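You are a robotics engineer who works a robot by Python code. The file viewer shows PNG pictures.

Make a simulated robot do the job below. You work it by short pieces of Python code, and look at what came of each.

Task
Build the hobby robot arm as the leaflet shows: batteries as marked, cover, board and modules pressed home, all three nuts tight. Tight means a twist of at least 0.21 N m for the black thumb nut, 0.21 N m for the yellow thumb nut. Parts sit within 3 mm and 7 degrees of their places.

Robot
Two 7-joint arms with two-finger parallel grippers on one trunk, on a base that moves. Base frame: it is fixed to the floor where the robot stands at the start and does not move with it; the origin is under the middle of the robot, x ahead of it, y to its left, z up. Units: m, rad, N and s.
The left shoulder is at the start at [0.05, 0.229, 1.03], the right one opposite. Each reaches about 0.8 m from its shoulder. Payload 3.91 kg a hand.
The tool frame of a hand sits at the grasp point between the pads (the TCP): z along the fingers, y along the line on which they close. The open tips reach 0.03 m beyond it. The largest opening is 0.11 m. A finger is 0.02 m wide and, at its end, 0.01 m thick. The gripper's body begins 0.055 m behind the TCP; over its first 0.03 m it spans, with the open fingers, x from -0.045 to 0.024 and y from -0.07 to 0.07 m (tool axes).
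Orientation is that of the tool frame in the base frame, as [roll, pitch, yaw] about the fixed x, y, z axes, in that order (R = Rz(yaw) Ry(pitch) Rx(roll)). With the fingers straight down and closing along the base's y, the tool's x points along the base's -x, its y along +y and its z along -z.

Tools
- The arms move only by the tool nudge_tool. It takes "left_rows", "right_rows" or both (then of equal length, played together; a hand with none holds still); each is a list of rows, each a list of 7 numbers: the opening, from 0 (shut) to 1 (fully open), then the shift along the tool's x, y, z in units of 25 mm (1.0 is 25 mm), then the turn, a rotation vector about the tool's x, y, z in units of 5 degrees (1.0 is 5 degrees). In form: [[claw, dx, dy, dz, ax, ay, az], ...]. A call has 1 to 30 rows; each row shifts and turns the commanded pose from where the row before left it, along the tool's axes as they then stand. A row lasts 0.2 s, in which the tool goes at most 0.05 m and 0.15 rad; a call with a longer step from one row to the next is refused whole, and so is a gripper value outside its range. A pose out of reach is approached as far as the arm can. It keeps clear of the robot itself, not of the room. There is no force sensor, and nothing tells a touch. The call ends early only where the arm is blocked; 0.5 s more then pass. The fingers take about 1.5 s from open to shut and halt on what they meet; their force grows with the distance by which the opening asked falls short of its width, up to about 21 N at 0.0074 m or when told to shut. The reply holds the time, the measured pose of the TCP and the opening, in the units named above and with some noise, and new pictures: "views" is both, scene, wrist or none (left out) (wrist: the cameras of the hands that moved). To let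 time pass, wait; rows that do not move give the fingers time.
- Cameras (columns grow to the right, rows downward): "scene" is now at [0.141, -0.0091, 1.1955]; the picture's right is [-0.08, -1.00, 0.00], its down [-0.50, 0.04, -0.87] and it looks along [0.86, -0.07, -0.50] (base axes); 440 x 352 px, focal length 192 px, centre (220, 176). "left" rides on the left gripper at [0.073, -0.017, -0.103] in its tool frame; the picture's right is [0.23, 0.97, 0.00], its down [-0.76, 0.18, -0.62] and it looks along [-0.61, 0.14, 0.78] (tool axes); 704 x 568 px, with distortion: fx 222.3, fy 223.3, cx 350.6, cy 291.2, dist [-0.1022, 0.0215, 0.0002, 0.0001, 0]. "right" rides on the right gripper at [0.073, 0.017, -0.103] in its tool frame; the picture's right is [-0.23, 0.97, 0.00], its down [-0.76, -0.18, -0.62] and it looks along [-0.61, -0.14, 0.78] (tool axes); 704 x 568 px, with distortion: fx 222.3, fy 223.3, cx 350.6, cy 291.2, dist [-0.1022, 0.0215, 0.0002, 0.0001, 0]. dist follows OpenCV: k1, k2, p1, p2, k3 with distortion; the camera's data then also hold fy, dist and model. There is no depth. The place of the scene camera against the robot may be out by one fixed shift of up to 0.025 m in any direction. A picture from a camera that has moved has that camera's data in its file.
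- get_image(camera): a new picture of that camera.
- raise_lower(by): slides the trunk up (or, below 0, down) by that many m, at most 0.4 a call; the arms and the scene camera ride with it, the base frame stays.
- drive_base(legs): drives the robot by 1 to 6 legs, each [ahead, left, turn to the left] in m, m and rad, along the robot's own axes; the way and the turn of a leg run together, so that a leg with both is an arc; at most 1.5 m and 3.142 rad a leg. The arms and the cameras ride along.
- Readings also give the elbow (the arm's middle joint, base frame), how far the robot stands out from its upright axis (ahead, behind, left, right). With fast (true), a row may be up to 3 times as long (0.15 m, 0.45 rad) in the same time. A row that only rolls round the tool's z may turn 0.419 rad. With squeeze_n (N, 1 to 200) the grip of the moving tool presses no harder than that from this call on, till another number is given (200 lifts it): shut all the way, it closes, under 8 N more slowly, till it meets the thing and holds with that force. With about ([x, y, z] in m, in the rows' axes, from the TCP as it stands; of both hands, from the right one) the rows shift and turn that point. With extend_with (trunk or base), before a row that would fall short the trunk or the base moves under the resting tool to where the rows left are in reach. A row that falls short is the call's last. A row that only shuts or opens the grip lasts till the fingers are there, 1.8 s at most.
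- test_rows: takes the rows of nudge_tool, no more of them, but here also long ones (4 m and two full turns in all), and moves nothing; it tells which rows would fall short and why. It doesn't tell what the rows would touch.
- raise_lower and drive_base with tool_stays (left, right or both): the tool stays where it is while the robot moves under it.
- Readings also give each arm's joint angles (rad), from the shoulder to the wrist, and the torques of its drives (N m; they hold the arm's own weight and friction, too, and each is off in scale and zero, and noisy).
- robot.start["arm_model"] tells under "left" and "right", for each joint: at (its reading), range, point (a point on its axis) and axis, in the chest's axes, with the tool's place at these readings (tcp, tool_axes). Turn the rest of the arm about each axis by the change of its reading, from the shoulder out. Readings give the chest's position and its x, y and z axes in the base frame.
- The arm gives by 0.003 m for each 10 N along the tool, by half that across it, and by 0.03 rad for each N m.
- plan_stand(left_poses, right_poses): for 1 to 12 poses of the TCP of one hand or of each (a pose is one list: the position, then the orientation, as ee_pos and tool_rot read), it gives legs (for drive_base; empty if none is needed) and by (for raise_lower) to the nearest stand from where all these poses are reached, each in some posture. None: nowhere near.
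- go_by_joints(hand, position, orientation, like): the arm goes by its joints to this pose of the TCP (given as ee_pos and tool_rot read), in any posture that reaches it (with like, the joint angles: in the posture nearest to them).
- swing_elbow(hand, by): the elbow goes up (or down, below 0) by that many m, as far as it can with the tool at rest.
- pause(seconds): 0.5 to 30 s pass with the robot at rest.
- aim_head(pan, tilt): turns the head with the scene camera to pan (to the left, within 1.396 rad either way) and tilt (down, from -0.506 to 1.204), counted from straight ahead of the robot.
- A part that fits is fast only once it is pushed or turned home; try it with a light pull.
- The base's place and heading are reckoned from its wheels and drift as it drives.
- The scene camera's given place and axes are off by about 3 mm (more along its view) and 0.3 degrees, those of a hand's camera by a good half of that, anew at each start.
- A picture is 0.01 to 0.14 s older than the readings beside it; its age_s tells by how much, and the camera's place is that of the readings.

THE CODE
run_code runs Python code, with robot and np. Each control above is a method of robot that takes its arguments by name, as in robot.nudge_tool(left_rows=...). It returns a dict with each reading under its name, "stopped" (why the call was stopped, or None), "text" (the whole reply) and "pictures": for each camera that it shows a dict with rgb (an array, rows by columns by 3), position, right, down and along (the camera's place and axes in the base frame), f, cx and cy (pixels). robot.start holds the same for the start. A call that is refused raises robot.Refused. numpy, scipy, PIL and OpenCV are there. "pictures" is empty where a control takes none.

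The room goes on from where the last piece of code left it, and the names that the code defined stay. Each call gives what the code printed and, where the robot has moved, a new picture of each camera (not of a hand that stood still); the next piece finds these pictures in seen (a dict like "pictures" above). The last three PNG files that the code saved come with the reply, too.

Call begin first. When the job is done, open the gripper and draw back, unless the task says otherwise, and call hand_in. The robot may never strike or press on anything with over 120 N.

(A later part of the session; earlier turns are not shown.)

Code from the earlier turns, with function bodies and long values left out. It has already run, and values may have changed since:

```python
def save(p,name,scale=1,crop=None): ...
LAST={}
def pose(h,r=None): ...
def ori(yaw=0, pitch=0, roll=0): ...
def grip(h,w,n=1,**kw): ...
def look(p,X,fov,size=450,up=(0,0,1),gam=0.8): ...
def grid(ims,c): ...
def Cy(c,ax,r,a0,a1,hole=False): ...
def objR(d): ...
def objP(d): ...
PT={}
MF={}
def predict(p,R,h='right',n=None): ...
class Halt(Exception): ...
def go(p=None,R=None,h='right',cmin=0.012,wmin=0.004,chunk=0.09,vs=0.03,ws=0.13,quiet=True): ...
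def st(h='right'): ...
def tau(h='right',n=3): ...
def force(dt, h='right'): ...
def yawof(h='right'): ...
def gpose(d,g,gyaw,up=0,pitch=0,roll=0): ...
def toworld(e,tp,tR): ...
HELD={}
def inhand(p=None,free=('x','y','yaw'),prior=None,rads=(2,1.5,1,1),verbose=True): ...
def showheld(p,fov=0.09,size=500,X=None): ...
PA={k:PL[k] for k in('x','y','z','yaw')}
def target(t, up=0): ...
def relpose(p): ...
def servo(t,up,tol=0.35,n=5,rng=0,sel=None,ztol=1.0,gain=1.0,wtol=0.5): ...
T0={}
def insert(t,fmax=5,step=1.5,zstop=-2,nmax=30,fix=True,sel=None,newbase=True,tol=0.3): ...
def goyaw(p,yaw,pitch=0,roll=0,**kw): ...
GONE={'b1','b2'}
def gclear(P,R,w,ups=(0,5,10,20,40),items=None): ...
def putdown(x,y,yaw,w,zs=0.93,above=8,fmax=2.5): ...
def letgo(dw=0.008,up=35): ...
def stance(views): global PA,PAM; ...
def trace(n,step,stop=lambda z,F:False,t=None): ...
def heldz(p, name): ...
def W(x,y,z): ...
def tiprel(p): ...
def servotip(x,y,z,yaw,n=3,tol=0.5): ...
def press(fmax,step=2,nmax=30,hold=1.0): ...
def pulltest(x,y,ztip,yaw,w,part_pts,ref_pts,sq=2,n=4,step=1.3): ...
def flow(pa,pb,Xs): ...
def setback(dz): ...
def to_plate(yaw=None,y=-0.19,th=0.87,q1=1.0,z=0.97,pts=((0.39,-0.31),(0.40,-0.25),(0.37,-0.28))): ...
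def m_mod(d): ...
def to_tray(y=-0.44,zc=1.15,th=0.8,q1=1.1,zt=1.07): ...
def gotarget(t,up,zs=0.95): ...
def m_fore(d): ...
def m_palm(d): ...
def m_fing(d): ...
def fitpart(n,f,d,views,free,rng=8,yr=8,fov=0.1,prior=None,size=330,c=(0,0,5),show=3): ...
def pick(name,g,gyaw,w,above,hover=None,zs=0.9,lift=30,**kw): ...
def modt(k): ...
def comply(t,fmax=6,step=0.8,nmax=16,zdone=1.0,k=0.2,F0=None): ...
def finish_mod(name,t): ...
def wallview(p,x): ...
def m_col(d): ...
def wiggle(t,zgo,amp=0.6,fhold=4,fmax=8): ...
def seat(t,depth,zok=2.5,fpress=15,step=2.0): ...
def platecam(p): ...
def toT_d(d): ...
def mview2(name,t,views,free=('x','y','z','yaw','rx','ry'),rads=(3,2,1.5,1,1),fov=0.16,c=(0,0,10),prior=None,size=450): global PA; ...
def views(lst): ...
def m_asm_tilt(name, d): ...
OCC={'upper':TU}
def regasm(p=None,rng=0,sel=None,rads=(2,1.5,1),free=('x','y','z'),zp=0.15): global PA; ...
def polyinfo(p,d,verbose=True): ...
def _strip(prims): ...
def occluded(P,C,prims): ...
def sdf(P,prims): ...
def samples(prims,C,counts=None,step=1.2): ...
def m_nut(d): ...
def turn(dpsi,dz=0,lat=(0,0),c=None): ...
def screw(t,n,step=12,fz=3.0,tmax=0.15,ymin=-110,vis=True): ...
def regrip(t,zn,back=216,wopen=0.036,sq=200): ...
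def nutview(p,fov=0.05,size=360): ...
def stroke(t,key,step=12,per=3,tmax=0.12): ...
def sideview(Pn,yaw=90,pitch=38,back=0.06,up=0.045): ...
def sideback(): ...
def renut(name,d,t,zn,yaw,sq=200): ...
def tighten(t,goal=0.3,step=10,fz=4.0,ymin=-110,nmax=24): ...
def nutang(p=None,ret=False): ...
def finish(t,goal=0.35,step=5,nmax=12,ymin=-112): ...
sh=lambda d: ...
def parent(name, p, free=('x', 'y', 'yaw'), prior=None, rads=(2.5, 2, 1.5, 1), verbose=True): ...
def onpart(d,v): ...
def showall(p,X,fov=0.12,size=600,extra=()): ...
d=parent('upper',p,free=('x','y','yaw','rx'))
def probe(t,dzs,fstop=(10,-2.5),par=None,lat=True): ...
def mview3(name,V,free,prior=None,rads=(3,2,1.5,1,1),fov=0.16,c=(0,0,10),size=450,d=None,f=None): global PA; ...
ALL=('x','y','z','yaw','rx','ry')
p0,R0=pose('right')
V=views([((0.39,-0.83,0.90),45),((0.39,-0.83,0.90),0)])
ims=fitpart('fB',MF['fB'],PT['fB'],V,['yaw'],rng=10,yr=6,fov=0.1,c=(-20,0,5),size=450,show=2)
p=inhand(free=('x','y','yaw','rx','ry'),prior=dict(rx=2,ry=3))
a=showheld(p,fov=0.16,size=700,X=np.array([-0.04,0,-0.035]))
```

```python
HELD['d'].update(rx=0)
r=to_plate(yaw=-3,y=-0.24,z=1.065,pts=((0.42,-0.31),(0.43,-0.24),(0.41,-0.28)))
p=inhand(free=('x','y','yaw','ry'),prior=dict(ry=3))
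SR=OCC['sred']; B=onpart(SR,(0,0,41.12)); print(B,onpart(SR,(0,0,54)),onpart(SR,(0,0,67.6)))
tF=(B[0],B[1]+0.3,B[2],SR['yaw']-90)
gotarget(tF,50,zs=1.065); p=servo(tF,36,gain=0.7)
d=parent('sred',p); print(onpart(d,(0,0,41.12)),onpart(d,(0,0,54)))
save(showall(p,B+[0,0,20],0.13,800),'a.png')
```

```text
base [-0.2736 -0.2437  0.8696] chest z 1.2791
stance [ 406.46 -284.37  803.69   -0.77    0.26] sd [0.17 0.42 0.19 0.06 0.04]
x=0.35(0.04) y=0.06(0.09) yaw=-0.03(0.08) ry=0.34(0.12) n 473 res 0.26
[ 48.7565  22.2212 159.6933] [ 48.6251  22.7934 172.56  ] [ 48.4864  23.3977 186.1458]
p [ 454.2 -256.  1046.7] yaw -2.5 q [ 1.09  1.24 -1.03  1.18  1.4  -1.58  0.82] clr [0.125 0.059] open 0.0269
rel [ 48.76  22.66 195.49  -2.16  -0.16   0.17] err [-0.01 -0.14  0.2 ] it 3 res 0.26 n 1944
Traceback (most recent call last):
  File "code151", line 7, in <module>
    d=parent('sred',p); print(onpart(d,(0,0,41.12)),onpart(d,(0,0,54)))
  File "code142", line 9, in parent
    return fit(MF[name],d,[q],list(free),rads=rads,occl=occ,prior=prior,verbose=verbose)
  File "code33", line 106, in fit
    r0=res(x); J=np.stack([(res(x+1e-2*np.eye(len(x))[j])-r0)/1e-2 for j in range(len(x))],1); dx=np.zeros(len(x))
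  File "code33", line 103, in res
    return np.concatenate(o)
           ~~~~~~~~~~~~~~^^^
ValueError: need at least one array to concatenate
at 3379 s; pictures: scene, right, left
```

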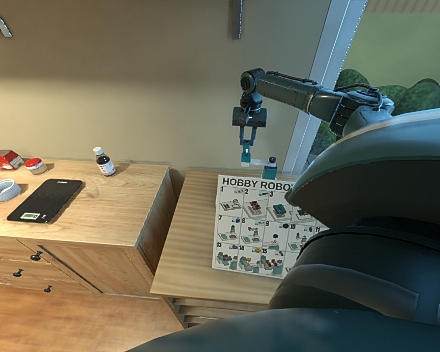

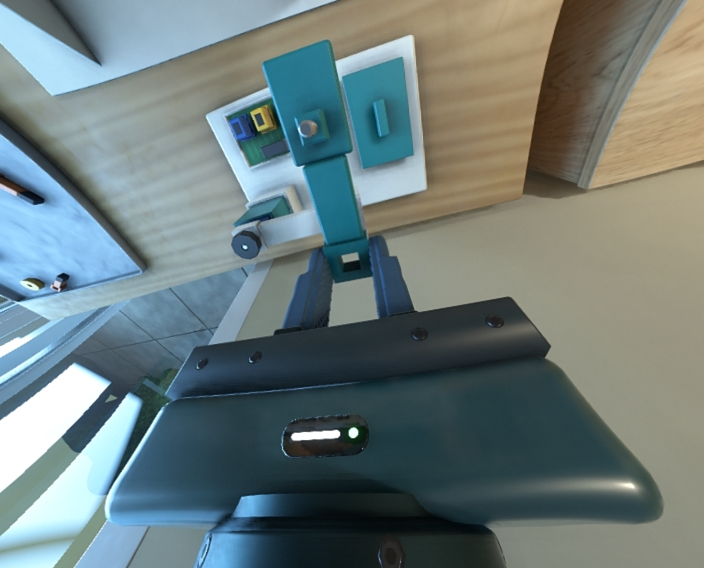

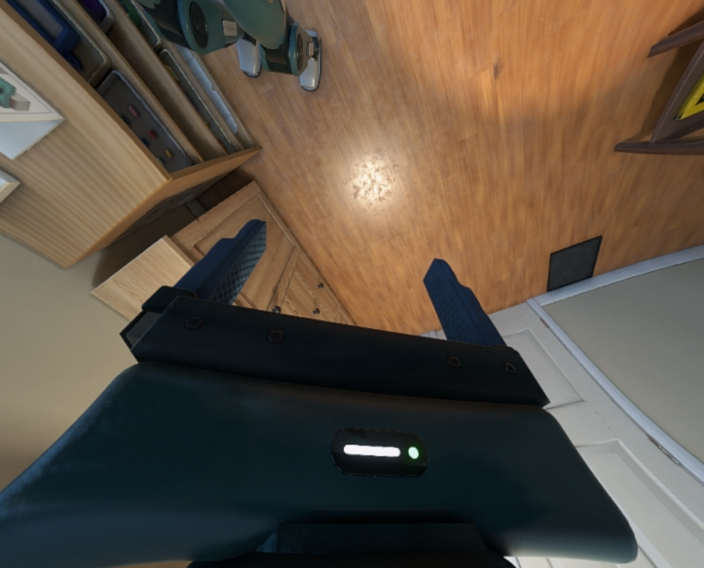

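```python
tF=(48.7,22.6,B[2],SR['yaw']-90)
p=servo(tF,30,gain=0.7)
p=insert(tF,fmax=3,step=2.0,zstop=18)
a=showall(p,B+[0,0,30],0.06,600); b=look(p,W(*(B+[0,0,30])),0.06,600,up=-p['tR'][:,0])
save(grid([a,b],2),'a.png')
```

```text
rel [ 47.95  22.67 189.88  -2.12  -0.13   0.12] err [ 0.75 -0.07 -0.18] it 4 res 0.28 n 2000
z27.0(-0.7,-0.1)F-0.7 z25.3(0.5,1.3)F-0.3 z23.0(-0.5,-0.1)F-0.4 z20.8(-0.2,0.0)F-0.5 z19.0(0.0,0.1)F-0.6 z16.9(0.2,0.1)F-0.5
F [-0.5 -1.   0.5] M [ 0.15 -0.05 -0.01] rel [ 48.93  22.69 176.62  -2.12  -0.12   0.11] open 0.0269
at 3394 s; pictures: scene, right, a.png
```

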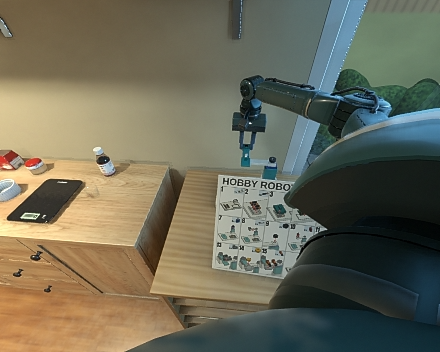

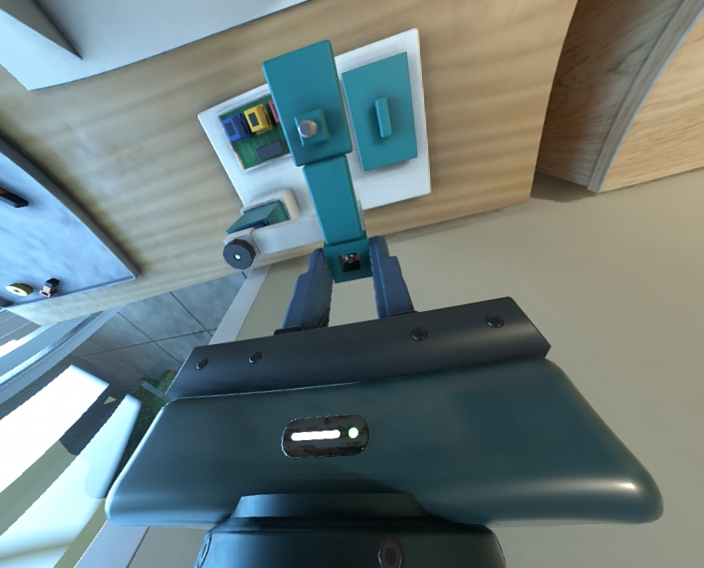

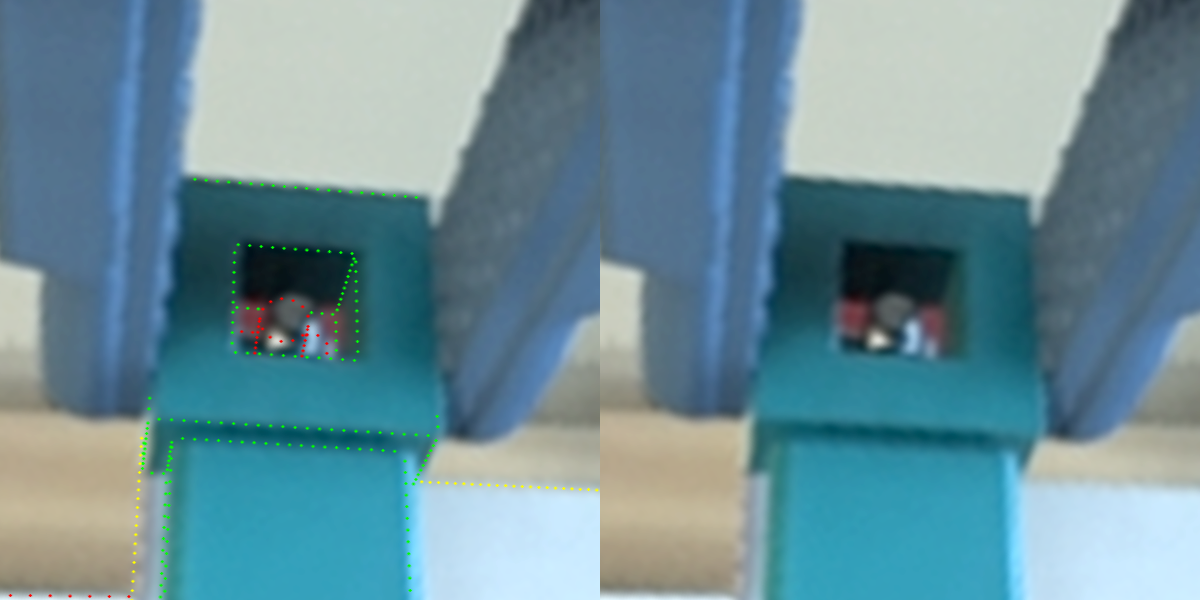

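```python
p=insert(tF,fmax=3,step=1.0,zstop=7,newbase=False)
if relpose(p)[2]-tF[2]<8: p=comply(tF,fmax=5,step=1.2,nmax=12,zdone=0.5,k=0.15)
a=showall(p,B+[0,0,15],0.06,600); b=look(p,W(*(B+[0,0,15])),0.06,600,up=-p['tR'][:,0])
save(grid([a,b],2),'a.png')
```

```text
z17.1(0.3,0.1)F-0.5 z15.4(0.2,0.1)F-0.3 z14.6(0.3,0.1)F-0.5 z13.4(0.2,0.2)F-0.4 z12.4(0.3,0.1)F-0.2 z11.1(0.4,0.3)F-0.6 z10.3(0.5,0.4)F-0.5 z8.9(0.5,0.2)F-0.5 z8.1(-0.4,-0.9)F-0.2 z6.2(0.5,0.3)F-0.7
F [-1.4 -1.6  0.7] M [ 0.3  -0.26 -0.  ] rel [ 49.24  22.85 165.89  -2.15  -0.12   0.05] open 0.0269
z6.2(0.6,0.2)F(-1.2,-0.9,-0.6) z5.3(0.6,0.1)F(-0.7,-1.0,-0.7) z2.7(0.7,-0.2)F(-0.8,-1.1,-0.6) z2.3(0.7,-0.3)F(-0.7,-0.9,-0.5) z1.3(-0.4,0.1)F(-0.6,-0.8,-0.3) z0.2(-0.3,0.1)F(-0.9,-1.1,-0.4) z-0.6(0.4,0.6)F(-1.4,-1.3,-0.2) z-1.3(0.7,0.5)F(-0.5,-1.5,1.4) z-1.5(0.7,0.9)F(-1.0,-1.9,2.2) z-2.2(0.3,1.0)F(-0.6,-1.9,3.2)
at 3429 s; pictures: scene, right, a.png
```

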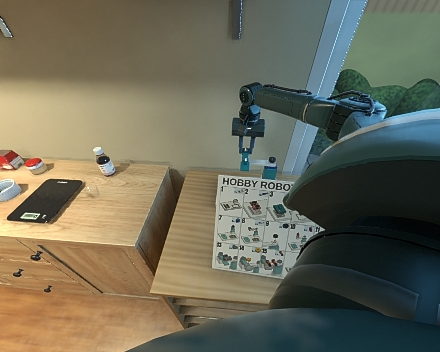

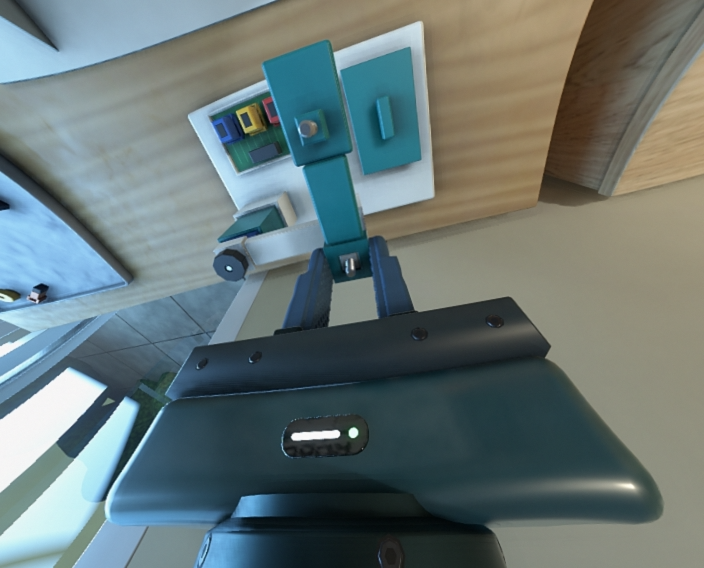

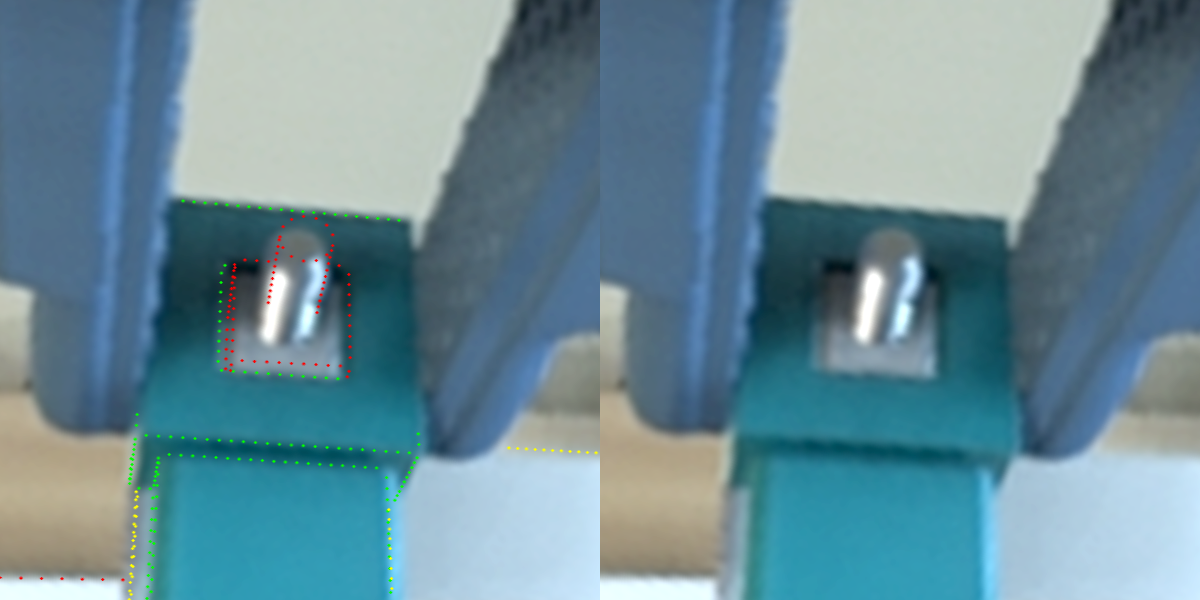

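```python
letgo(dw=0.012,up=50)
OCC['fore']=dict(sh(PT['fore']),x=48.8,y=22.6,z=160,yaw=-2.2,rx=0,ry=-2)
V=views([(W(30,-10,260),-50),(W(20,20,255),0),(W(20,10,255),50),(W(15,10,255),90)])
ims=mview3('fore',V,ALL,c=(-40,0,10),fov=0.17,rads=(5,4,3,2,1.5,1,1))
ims2=mview3('upper',V,ALL,c=(0,60,15),fov=0.18)
ims2=mview3('sred',V,ALL,c=(0,0,35),fov=0.11,prior=dict(x=1,y=1,z=1,yaw=1,rx=1.5,ry=1.5))
S=OCC['sred']; print('fore in servo frame',objR(S).T@(objP(OCC['fore'])-objP(S))*1e3)
save(grid(ims+ims2,4),'a.png')
```

```text
F at release [-1.6 -2.  -1.7]
fore on plate: x=47.67(0.09) y=22.64(0.10) z=159.73(0.20) yaw=-1.72(0.06) rx=-2.13(0.25) ry=-1.67(0.16) n 1902 res 0.33
upper on plate: x=44.49(0.13) y=-83.63(0.11) z=112.90(0.30) yaw=-1.75(0.09) rx=-1.31(0.22) ry=0.39(0.34) n 1465 res 0.22
sred on plate: x=47.86(0.42) y=20.82(0.57) z=117.11(0.47) yaw=87.90(0.70) rx=-0.00(0.44) ry=2.15(0.57) n 242 res 0.27
fore in servo frame [ 0.2158  0.2551 42.6583]
at 3442 s; pictures: scene, right, a.png
```

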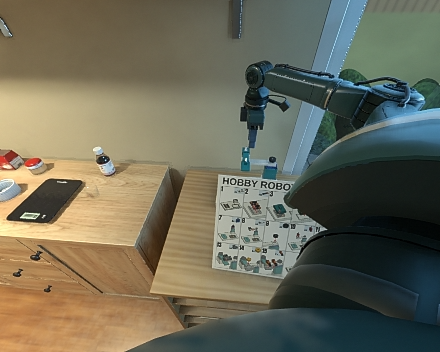

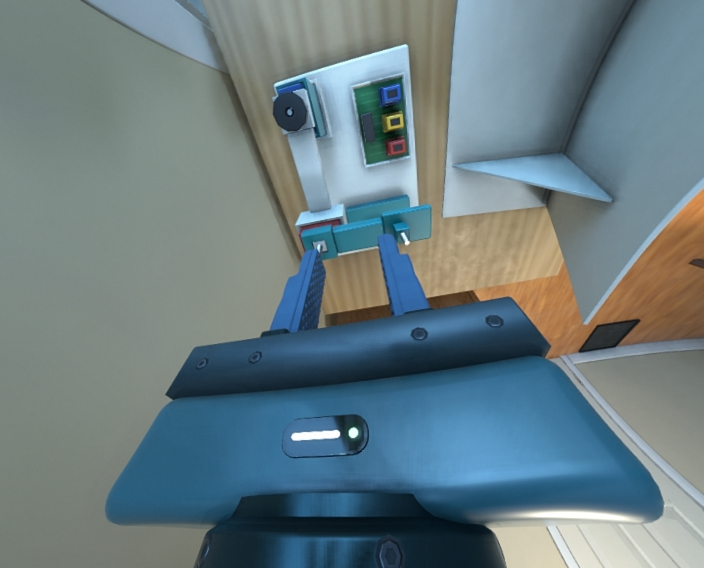

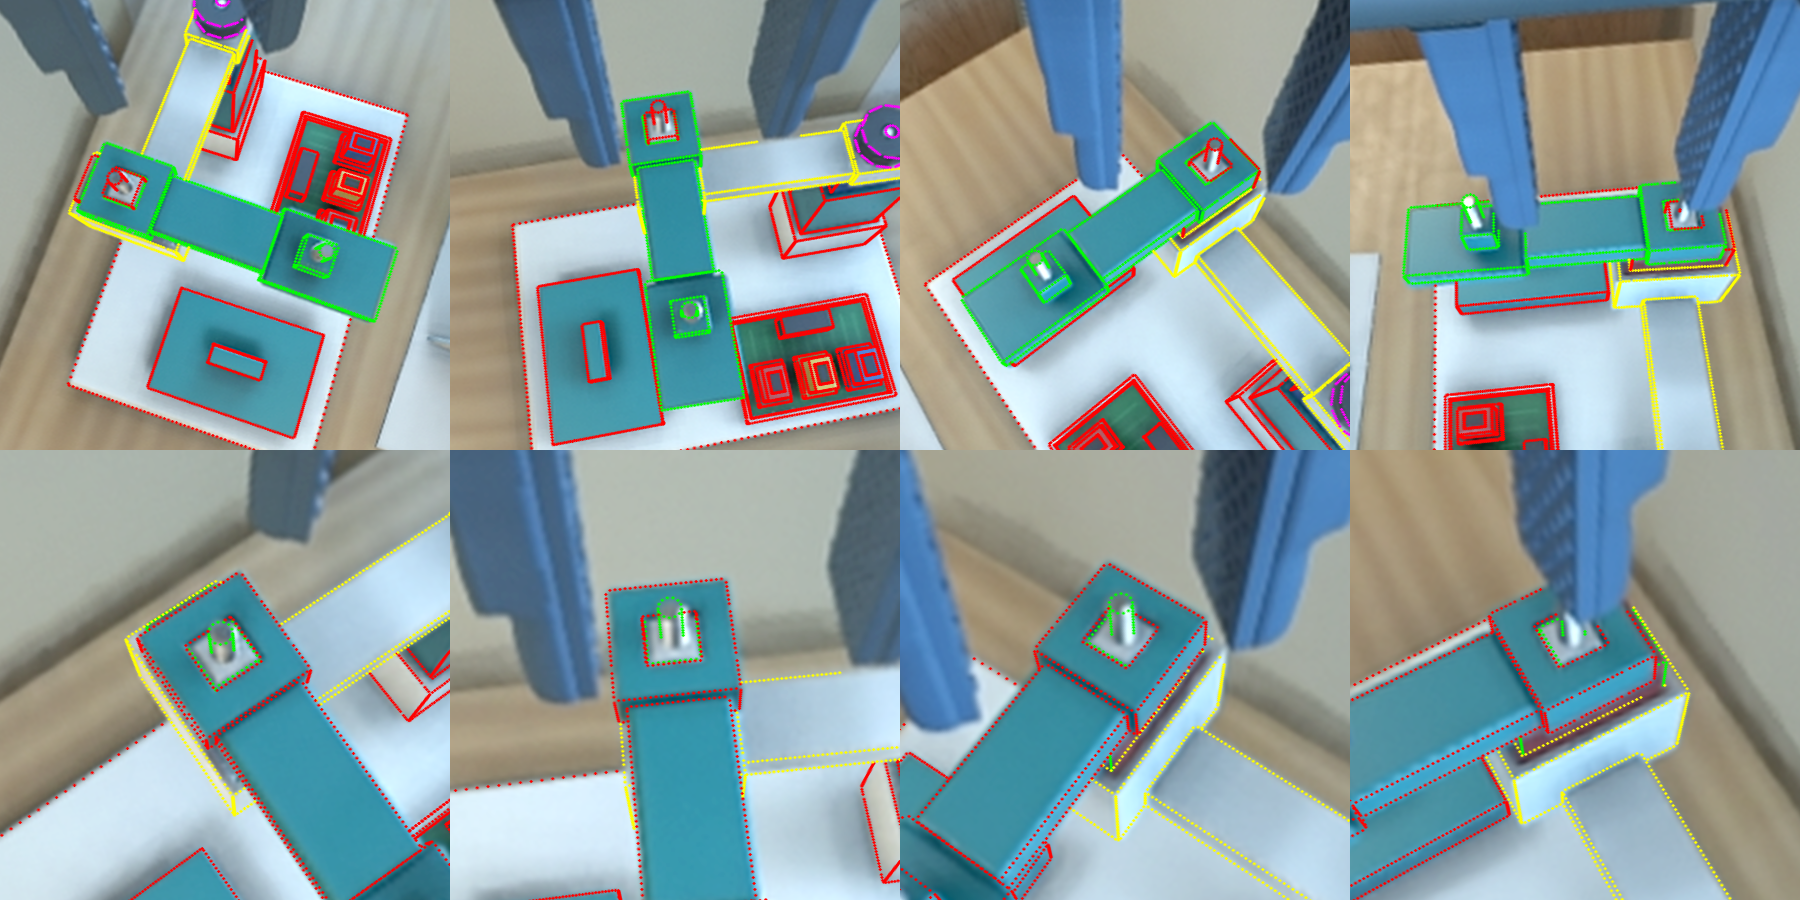

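```python
p0,R0=pose('right'); go([p0[0],p0[1],1.09],R0); goyaw([0.42,-0.32,1.10],40)
to_tray(th=0.5,zt=1.10)
grip('right',0.05)
def m_nutc(d): return [Cy([0,0,0],2,d['r'],d['c'],d['c']+d['h'])+(10,),Cy([0,0,0],2,d['ri'],d['c'],d['c']+d['h'],True),Cy([0,0,0],2,d['rc'],0,d['c'])]
print(sh(PT['nut1']))
for P,y in (((0.13,-0.76,0.90),0),((0.10,-0.76,0.90),50),((0.12,-0.74,0.90),-30),((0.089,-0.728,0.818),0),((0.089,-0.728,0.818),30)):
    cl,mg,em,q=predict(np.array(P),ori(y),'right'); print(P,y,np.round(cl,3),round(mg,2),round(em,4),np.round(q,2))
```

```text
base [-0.2755 -0.4386  0.4932] chest z 1.2782
{'x': 89.07, 'y': -728.0, 'z': 783.3, 'yaw': 0.0, 'r': 14.26, 'ri': 3.1, 'h': 9.94}
(0.13, -0.76, 0.9) 0 [0.096 0.164] 0.25 0.0 [ 0.86  2.09 -1.36  2.26  1.57 -1.03  0.7 ]
(0.1, -0.76, 0.9) 50 [0.082 0.162] 0.16 0.0 [ 0.88  2.17 -1.43  2.35  1.53 -1.   -0.16]
(0.12, -0.74, 0.9) -30 [0.076 0.166] 0.19 0.0 [ 0.85  2.08 -1.34  2.32  1.53 -1.04  1.32]
(0.089, -0.728, 0.818) 0 [0.068 0.163] 0.19 0.0 [ 0.69  1.92 -1.52  2.33  1.17 -0.82  1.06]
(0.089, -0.728, 0.818) 30 [0.057 0.162] 0.19 0.0 [ 0.68  1.92 -1.52  2.33  1.17 -0.81  0.54]
at 3453 s; pictures: scene, right, left
```

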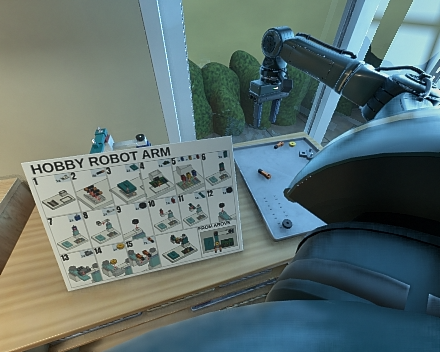

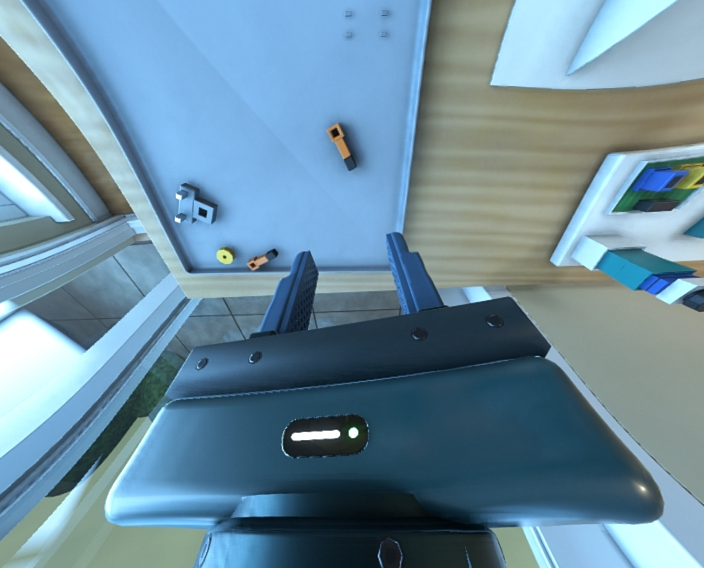

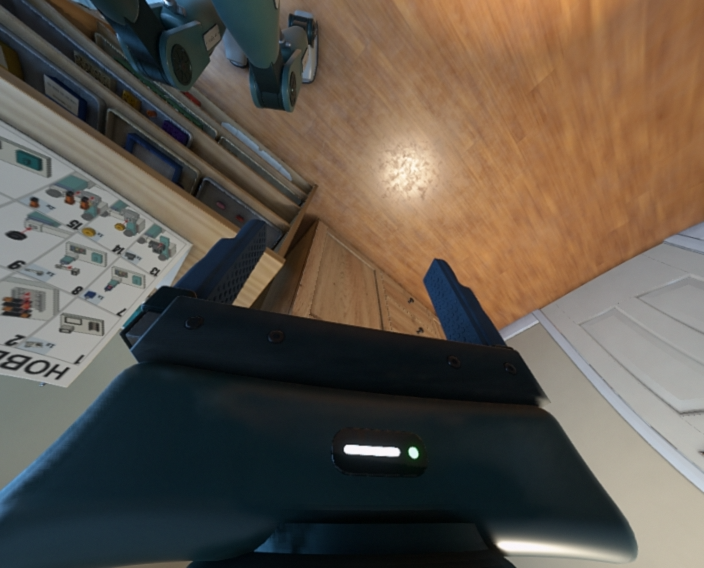

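```python
goyaw([0.30,-0.80,0.97],0)
V=views([((0.14,-0.76,0.89),0),((0.11,-0.75,0.88),50),((0.12,-0.735,0.88),-25),((0.095,-0.73,0.87),10)])
d=dict(sh(PT['nut1']),c=4.0,rc=9.7)
ims=fitpart('nut1',m_nutc,d,V,['yaw','c','h','r'],rng=14,yr=18,fov=0.08,c=(0,0,8),size=450,show=4,prior=dict(c=3,h=1,r=0.5))
save(grid(ims,2),'a.png'); print(sh(PT['nut1']))
```

```text
nut1: x=87.24(0.50) y=-728.94(0.42) yaw=3.16(1.39) c=4.67(1.55) h=9.64(0.55) r=13.87(0.13) n 463 res 0.2
{'x': 87.24, 'y': -728.94, 'z': 783.3, 'yaw': 3.16, 'r': 13.87, 'ri': 3.1, 'h': 9.64, 'c': 4.67, 'rc': 9.7}
at 3464 s; pictures: scene, right, a.png
```

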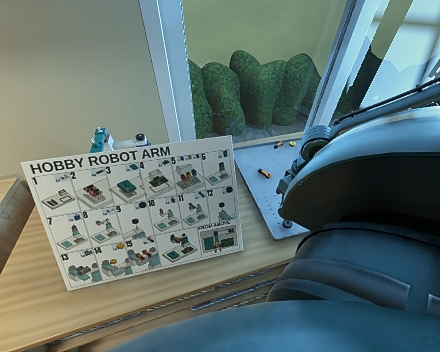

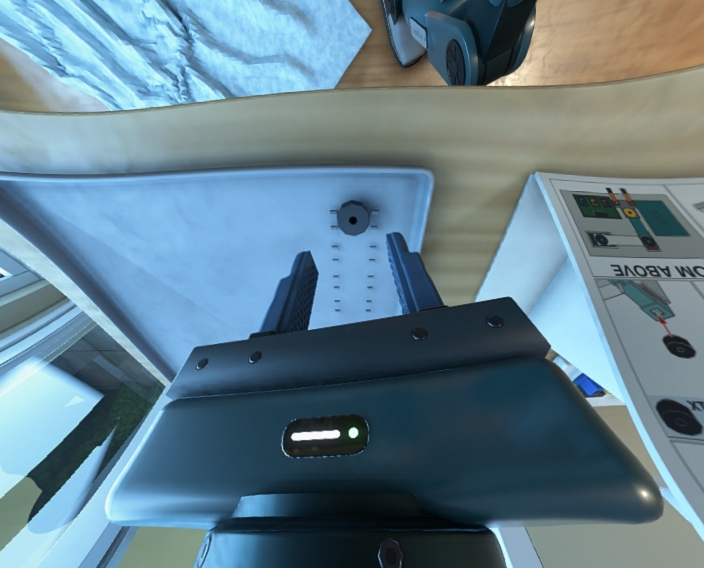

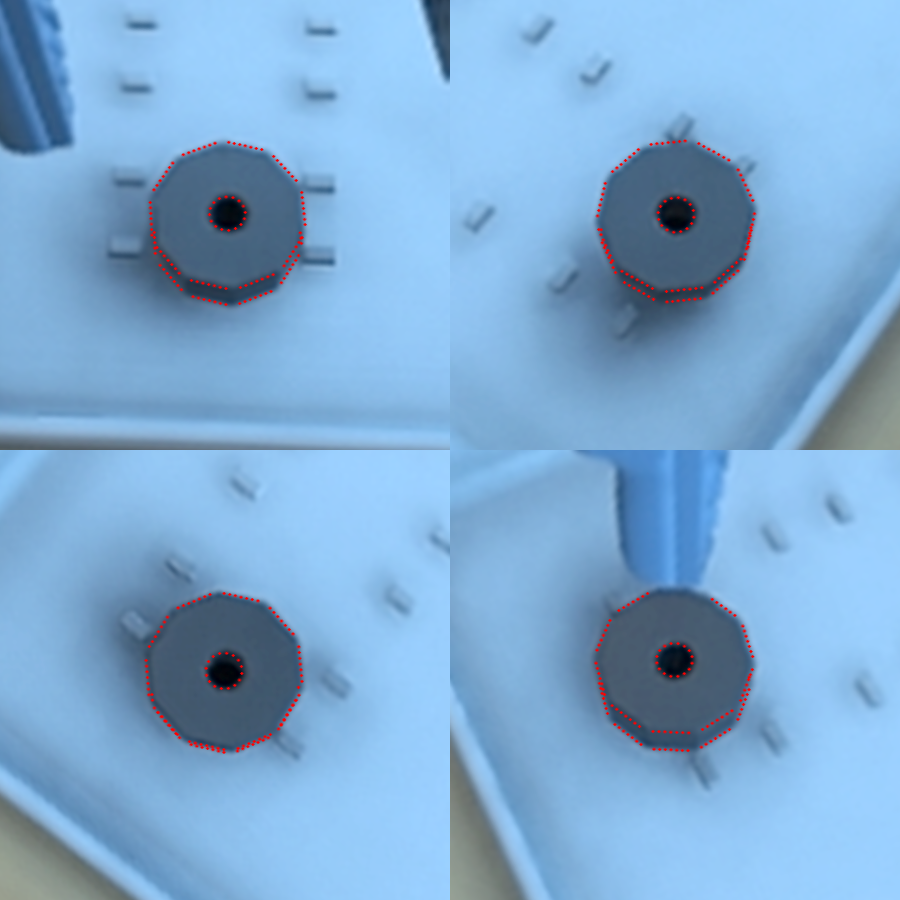

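```python
PT['nut1'].update(c=4.0,h=10.0,r=13.95); PT['nut1'].pop('_off',None)
p=pick('nut1',(0,0,35.8),0,0.038,above=12,hover=30,zs=0.87,lift=30)
print(sh(HELD['d']),LAST['right_opening'])
a=showheld(p,fov=0.07,size=600); save(a,'a.png')
```

```text
clear {'nut1': 5.0, 'floor': 5.8}
p [  87.  -729.8  848.3] yaw 3.5 q [ 0.8   2.01 -1.53  2.38  1.26 -0.89  0.92] clr [0.067 0.425] open 0.0379
nut1 at [  87.9 -728.4  783.3    3.4] left err [1.7 1.1 0.2] [ 0.1  0.1 -0.1] res 0.24 n 119 it 0
nut1 at [  88.4 -729.1  783.3    2.1] left err [-0.4  0.2  0.3] [0.1 0.4 0.4] res 0.25 n 120 it 2
down [(4, -0.9), (7, -2.0), (10, -0.4), (11, -1.2)] F [-0.7  0.1  1.2]
nut1 at [  86.7 -729.1  783.3    2.7] left err [-0.5  0.2 -0.5] [ 0.4 -0.3  0.1] res 0.28 n 117 it 2
opening 0.0265 in hand {'x': -0.32, 'y': -0.33, 'z': -36.32, 'yaw': -0.14, 'rx': 0.41, 'ry': -0.29}
x=-0.31(0.12) y=-0.40(0.15) yaw=-0.30(1.68) n 94 res 0.31
{'x': -0.31, 'y': -0.4, 'z': -36.32, 'yaw': -0.3, 'r': 13.95, 'ri': 3.1, 'h': 10.0, 'c': 4.0, 'rc': 9.7, 'ry': -0.29, 'rx': 0.41} 0.0265
at 3481 s; pictures: scene, right, a.png
```

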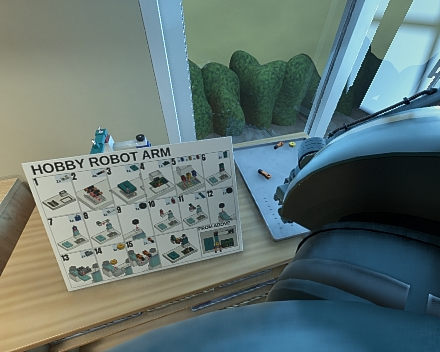

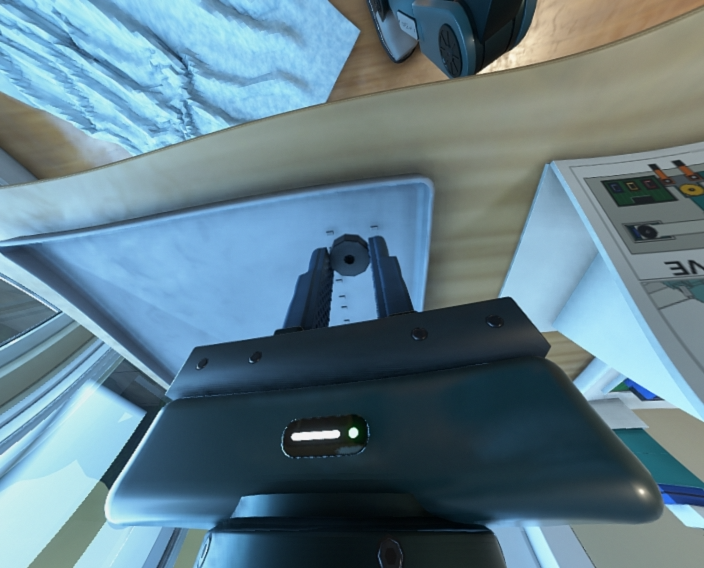

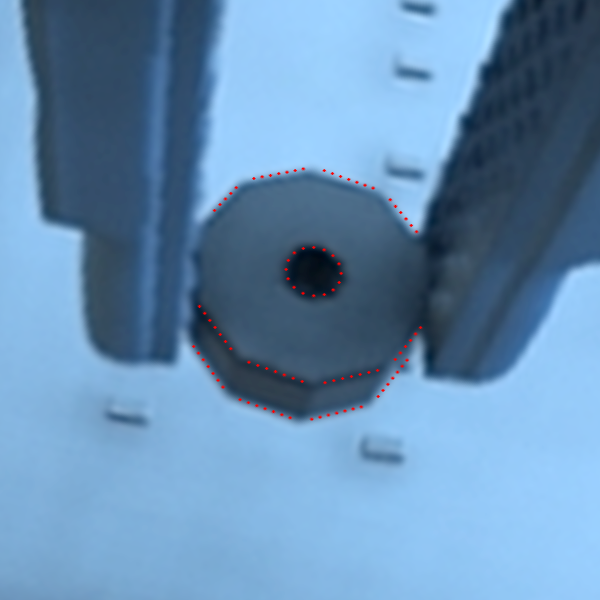

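```python
p0,R0=pose('right'); go([0.12,-0.78,0.90],R0); go([0.30,-0.80,0.96],R0)
r=to_plate(yaw=20,y=-0.24,z=1.07,pts=((0.40,-0.31),(0.42,-0.24),(0.39,-0.28)))
p=inhand(free=('x','y')); HELD['d'].update(rx=0,ry=0,yaw=0.0)
Fo=OCC['fore']; H=onpart(Fo,(0,0,12.6)); Tp=onpart(OCC['sred'],(0,0,67.6)); print('hub top',H,'stud top',Tp)
for yw in (125,115,90,0,-90,-110,-120):
    cl,mg,em,q=predict(W(H[0],H[1],210),ori(yw),'right'); print(yw,np.round(cl,3),round(mg,2),round(em,4),np.round(q,2))
tN=(H[0]+0.2,H[1]+0.3,H[2],113)
P,R=target(tN,36); goyaw([P[0],P[1],1.07],113); go(P,R)
p=servo(tN,32,gain=0.7,n=4); st()
d=parent('fore',p); print(onpart(d,(0,0,12.6)))
save(grid([showall(p,H+[0,0,12],0.08,600),look(p,W(*(H+[0,0,12])),0.08,600,up=-p['tR'][:,0])],2),'a.png')
```

```text
base [-0.2728 -0.2436  0.8675] chest z 1.2801
stance [ 407.99 -280.9   803.6    -0.52    0.29] sd [0.19 0.2  0.38 0.05 0.01]
x=-0.57(0.14) y=-0.22(0.19) n 85 res 0.43
hub top [ 47.3227  23.1203 172.3124] stud top [ 47.9554  23.3526 184.6587]
125 [0.114 0.036] 0.43 0.0 [ 1.06  1.2  -1.07  1.13  1.4  -1.51 -1.42]
115 [0.114 0.033] 0.43 0.0 [ 1.06  1.2  -1.06  1.13  1.4  -1.52 -1.25]
90 [0.113 0.037] 0.43 0.0 [ 1.05  1.2  -1.06  1.13  1.4  -1.52 -0.81]
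0 [0.112 0.062] 0.43 0.0 [ 1.04  1.2  -1.03  1.13  1.39 -1.52  0.76]
-90 [0.11  0.036] 0.43 0.0 [ 1.02  1.19 -1.01  1.13  1.38 -1.53  2.33]
-110 [0.109 0.029] 0.33 0.0 [ 1.02  1.19 -1.    1.13  1.37 -1.53  2.68]
-120 [0.109 0.017] 0.15 0.0 [ 1.02  1.19 -1.    1.13  1.37 -1.53  2.85]
rel [ 47.64  23.1  204.43 112.86   0.03  -0.07] err [-0.11  0.32 -0.11] it 2 res 0.36 n 2256
p [ 453.1 -255.8 1044.4] yaw 112.4 q [ 1.07  1.21 -0.98  1.16  1.37 -1.61 -1.2 ] clr [0.118 0.033] open 0.0265
x=47.81(0.08) y=22.05(0.14) yaw=-1.40(0.13) n 509 res 0.39
[ 47.4541  22.5276 172.3124]
at 3505 s; pictures: scene, right, left, a.png
```

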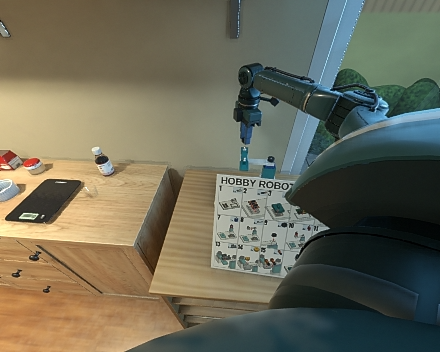

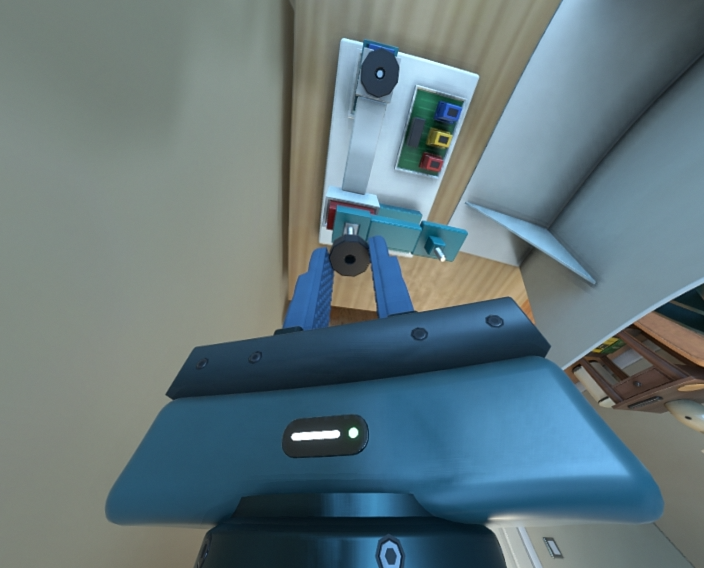

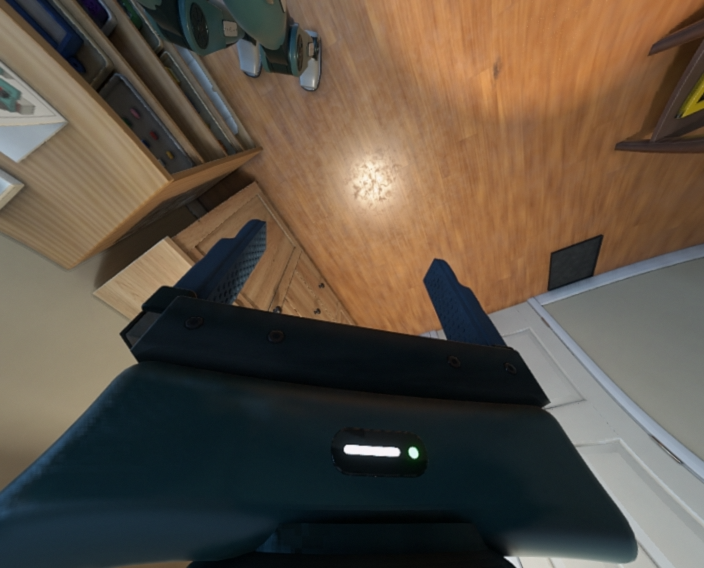

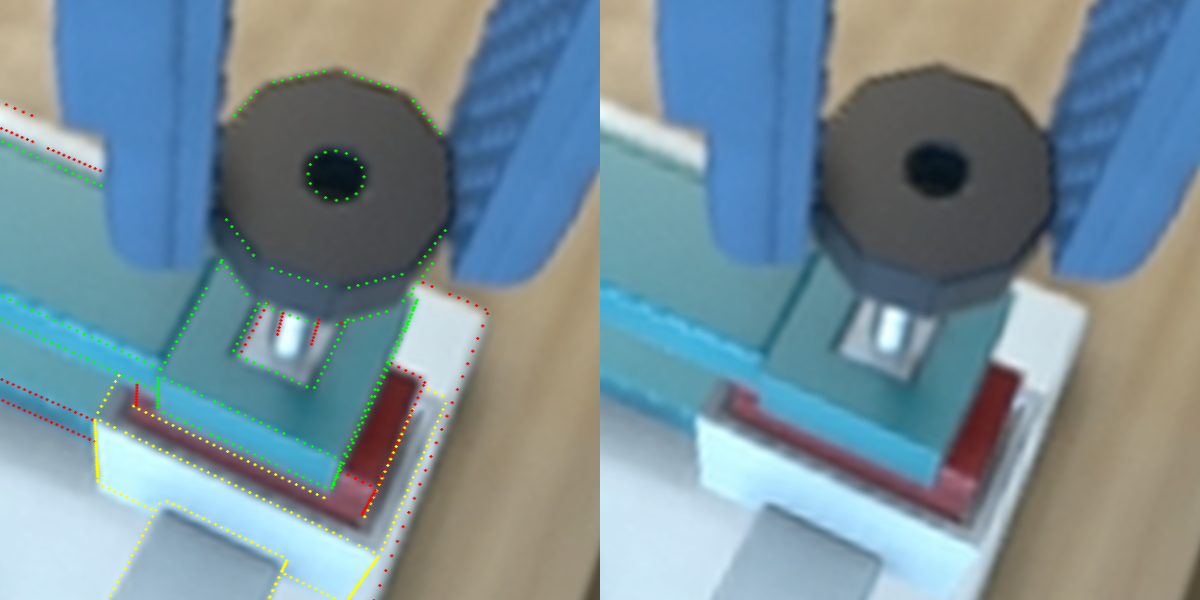

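```python
p=inhand(p,free=('x','y'))
tN=(47.8,23.1,H[2],113)
p=servo(tN,18,gain=0.7,n=4)
p=insert(tN,fmax=2.5,step=0.9,zstop=1.0,nmax=22)
save(grid([showall(p,H+[0,0,8],0.08,600),look(p,W(*(H+[0,0,8])),0.08,600,up=-p['tR'][:,0])],2),'a.png')
```

```text
x=-0.46(0.13) y=-0.28(0.16) n 92 res 0.33
rel [ 47.71  23.26 190.03 112.89   0.03   0.01] err [ 0.08 -0.16  0.28] it 3 res 0.33 n 2140
z17.0(-0.2,-0.0)F-0.0 z15.8(-0.2,0.2)F-0.1 z14.8(0.5,-0.0)F0.0 z14.0(0.4,-0.1)F-0.1 z12.4(-0.5,-0.1)F0.1 z12.0(0.5,0.5)F-0.2 z10.0(-0.6,-0.3)F-0.3 z9.3(-0.5,-0.3)F-0.0 z8.0(0.5,-0.3)F-0.0 z7.9(-0.5,-0.4)F-0.1 z6.1(0.3,0.3)F-0.1 z5.4(0.3,0.1)F-0.4 z5.6(-0.5,-0.2)F-0.1 z3.7(-0.7,-0.3)F-0.1 z2.9(0.3,0.5)F0.9 z2.6(0.0,0.6)F1.7 z3.0(-0.1,-0.1)F2.3 z3.1(0.5,0.0)F3.4
F [-0.2 -2.3 -3.4] M [ 0.08 -0.15  0.01] rel [ 48.27  23.11 175.43 112.97  -0.21  -0.06] open 0.0264
at 3536 s; pictures: scene, right, a.png
```

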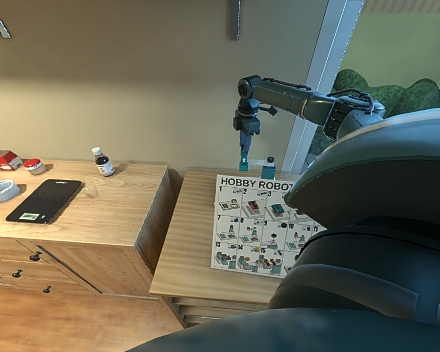

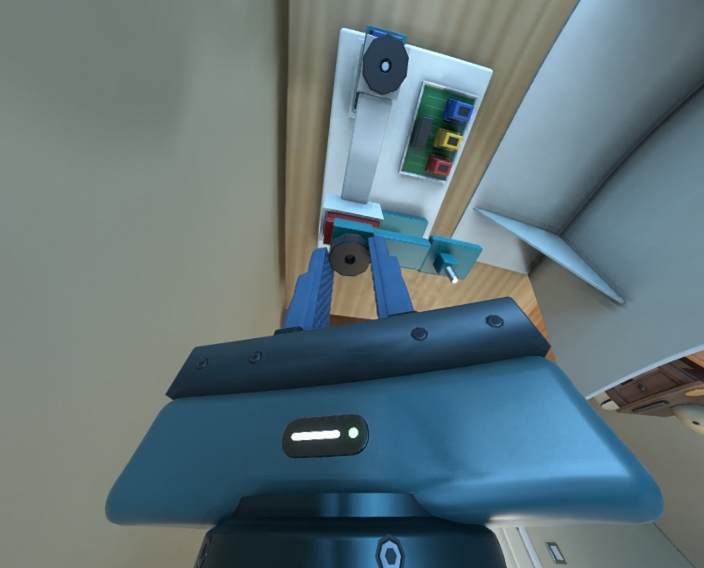

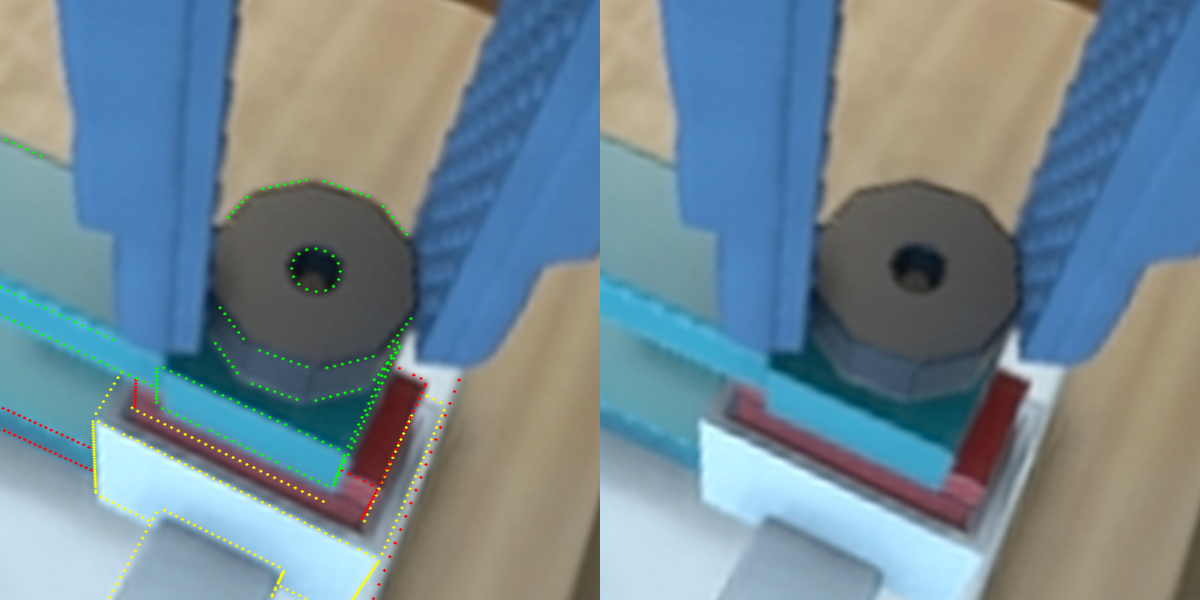

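```python
def screw(t,n,step=12,fz=2.0,tmax=0.15,ymin=-111,every=3):
    F,M=force(tau(n=2)-T0['t']); log=[]; hit=False
    for i in range(n):
        s=min(step,yawof()-ymin)
        if s<3: break
        dz=float(np.clip((-F[2]-fz)/2.4*0.5,-0.6,0.6))
        lat=-np.clip(np.where(np.abs(F[:2])>1.6,F[:2]*0.1,0),-0.4,0.4)
        turn(-s,dz,lat); t7a=LAST['right_joint torques'][6]
        tq=tau(n=3); F,M=force(tq-T0['t']); log.append(f'{t7a:.2f}/{tq[6]:.2f}')
        hit=tq[6]-T0['t'][6]>tmax
        if i%every==every-1 or hit:
            p=regasm(free=('x','y','z','yaw')); rp=relpose(p); e=rp[:3]-np.array(t[:3])
            print(f'yaw {yawof():.0f} e({e[0]:.1f},{e[1]:.1f},{e[2]:.1f}) F({F[0]:.1f},{F[1]:.1f},{-F[2]:.1f}) op {LAST["right_opening"]*1e3:.1f} pl {PA["yaw"]:.1f} t7',' '.join(log)); log=[]; IM.append(nutview(p))
            if np.abs(e[:2]).max()>4: raise Halt('drifted')
        if hit: return True
        if -F[2]>8 or np.abs(F[:2]).max()>7: raise Halt(f'force {F}')
    return False
def nutview(p,fov=0.05,size=360):
    return look(p,objP(toworld(HELD['d'],p['tp'],p['tR']))+[0,0,0.008],fov,size,up=-p['tR'][:,0],gam=0.6)
IM=[]
screw(tN,15,step=15,tmax=0.07)
p=regasm(); zn=relpose(p)[2]-tN[2]; print('zn',zn)
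p=regrip(tN,zn+0.5,back=216)
screw(tN,15,step=15,tmax=0.07)
save(grid(IM,5),'a.png'); st()
```

```text
yaw 67 e(0.4,0.8,2.9) F(-2.5,-1.9,2.2) op 26.4 pl -0.6 t7 -0.02/0.01 0.03/0.01 0.04/0.03
yaw 22 e(1.5,0.7,3.4) F(-1.5,1.0,2.0) op 26.4 pl -0.5 t7 0.03/0.01 0.06/0.02 0.06/0.04
yaw -23 e(0.2,1.9,1.9) F(-1.9,0.6,1.6) op 26.4 pl -0.5 t7 0.04/0.03 0.05/0.03 0.01/-0.02
yaw -67 e(2.0,2.7,1.7) F(-2.9,-0.9,2.0) op 26.7 pl -0.6 t7 0.04/0.00 0.01/-0.01 0.04/-0.01
yaw -111 e(3.6,2.6,2.4) F(-3.4,-0.4,0.9) op 26.6 pl -0.4 t7 0.03/0.01 -0.04/-0.00 0.01/-0.01
zn 2.375560242107696
F at release [-3.8 -0.4 -0.9]
rel [ 47.74  22.66 175.74 105.47  -0.21  -0.24] err [ 0.07  0.44 -0.55] it 3 res 0.35 n 1992
closed 0.0267 F [-0.5 -0.2  0.4] M [ 0.03 -0.09 -0.01]
yaw 60 e(-1.2,0.0,2.9) F(-1.8,-0.6,1.6) op 26.7 pl -0.6 t7 0.03/-0.01 -0.04/-0.03 0.05/0.01
yaw 15 e(-0.9,-0.9,2.9) F(-1.9,-0.3,1.5) op 26.7 pl -0.6 t7 0.06/0.04 0.02/0.02 0.01/-0.01
yaw -30 e(-0.4,0.1,2.4) F(-1.5,1.0,-0.4) op 26.7 pl -0.6 t7 0.06/-0.01 0.03/0.01 0.01/0.00
yaw -75 e(1.4,0.8,1.8) F(-1.6,-1.0,1.5) op 26.7 pl -0.6 t7 0.06/0.02 0.05/-0.00 0.05/0.04
yaw -111 e(2.1,0.9,1.2) F(-3.1,-1.0,1.5) op 26.7 pl -0.5 t7 0.03/-0.01 0.04/0.01 0.04/0.04
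p [ 455.8 -257.8 1014.5] yaw -110.9 q [ 0.93  1.16 -0.85  1.11  1.31 -1.57  2.66] clr [0.098 0.025] open 0.0267
at 3620 s; pictures: scene, right, a.png
```

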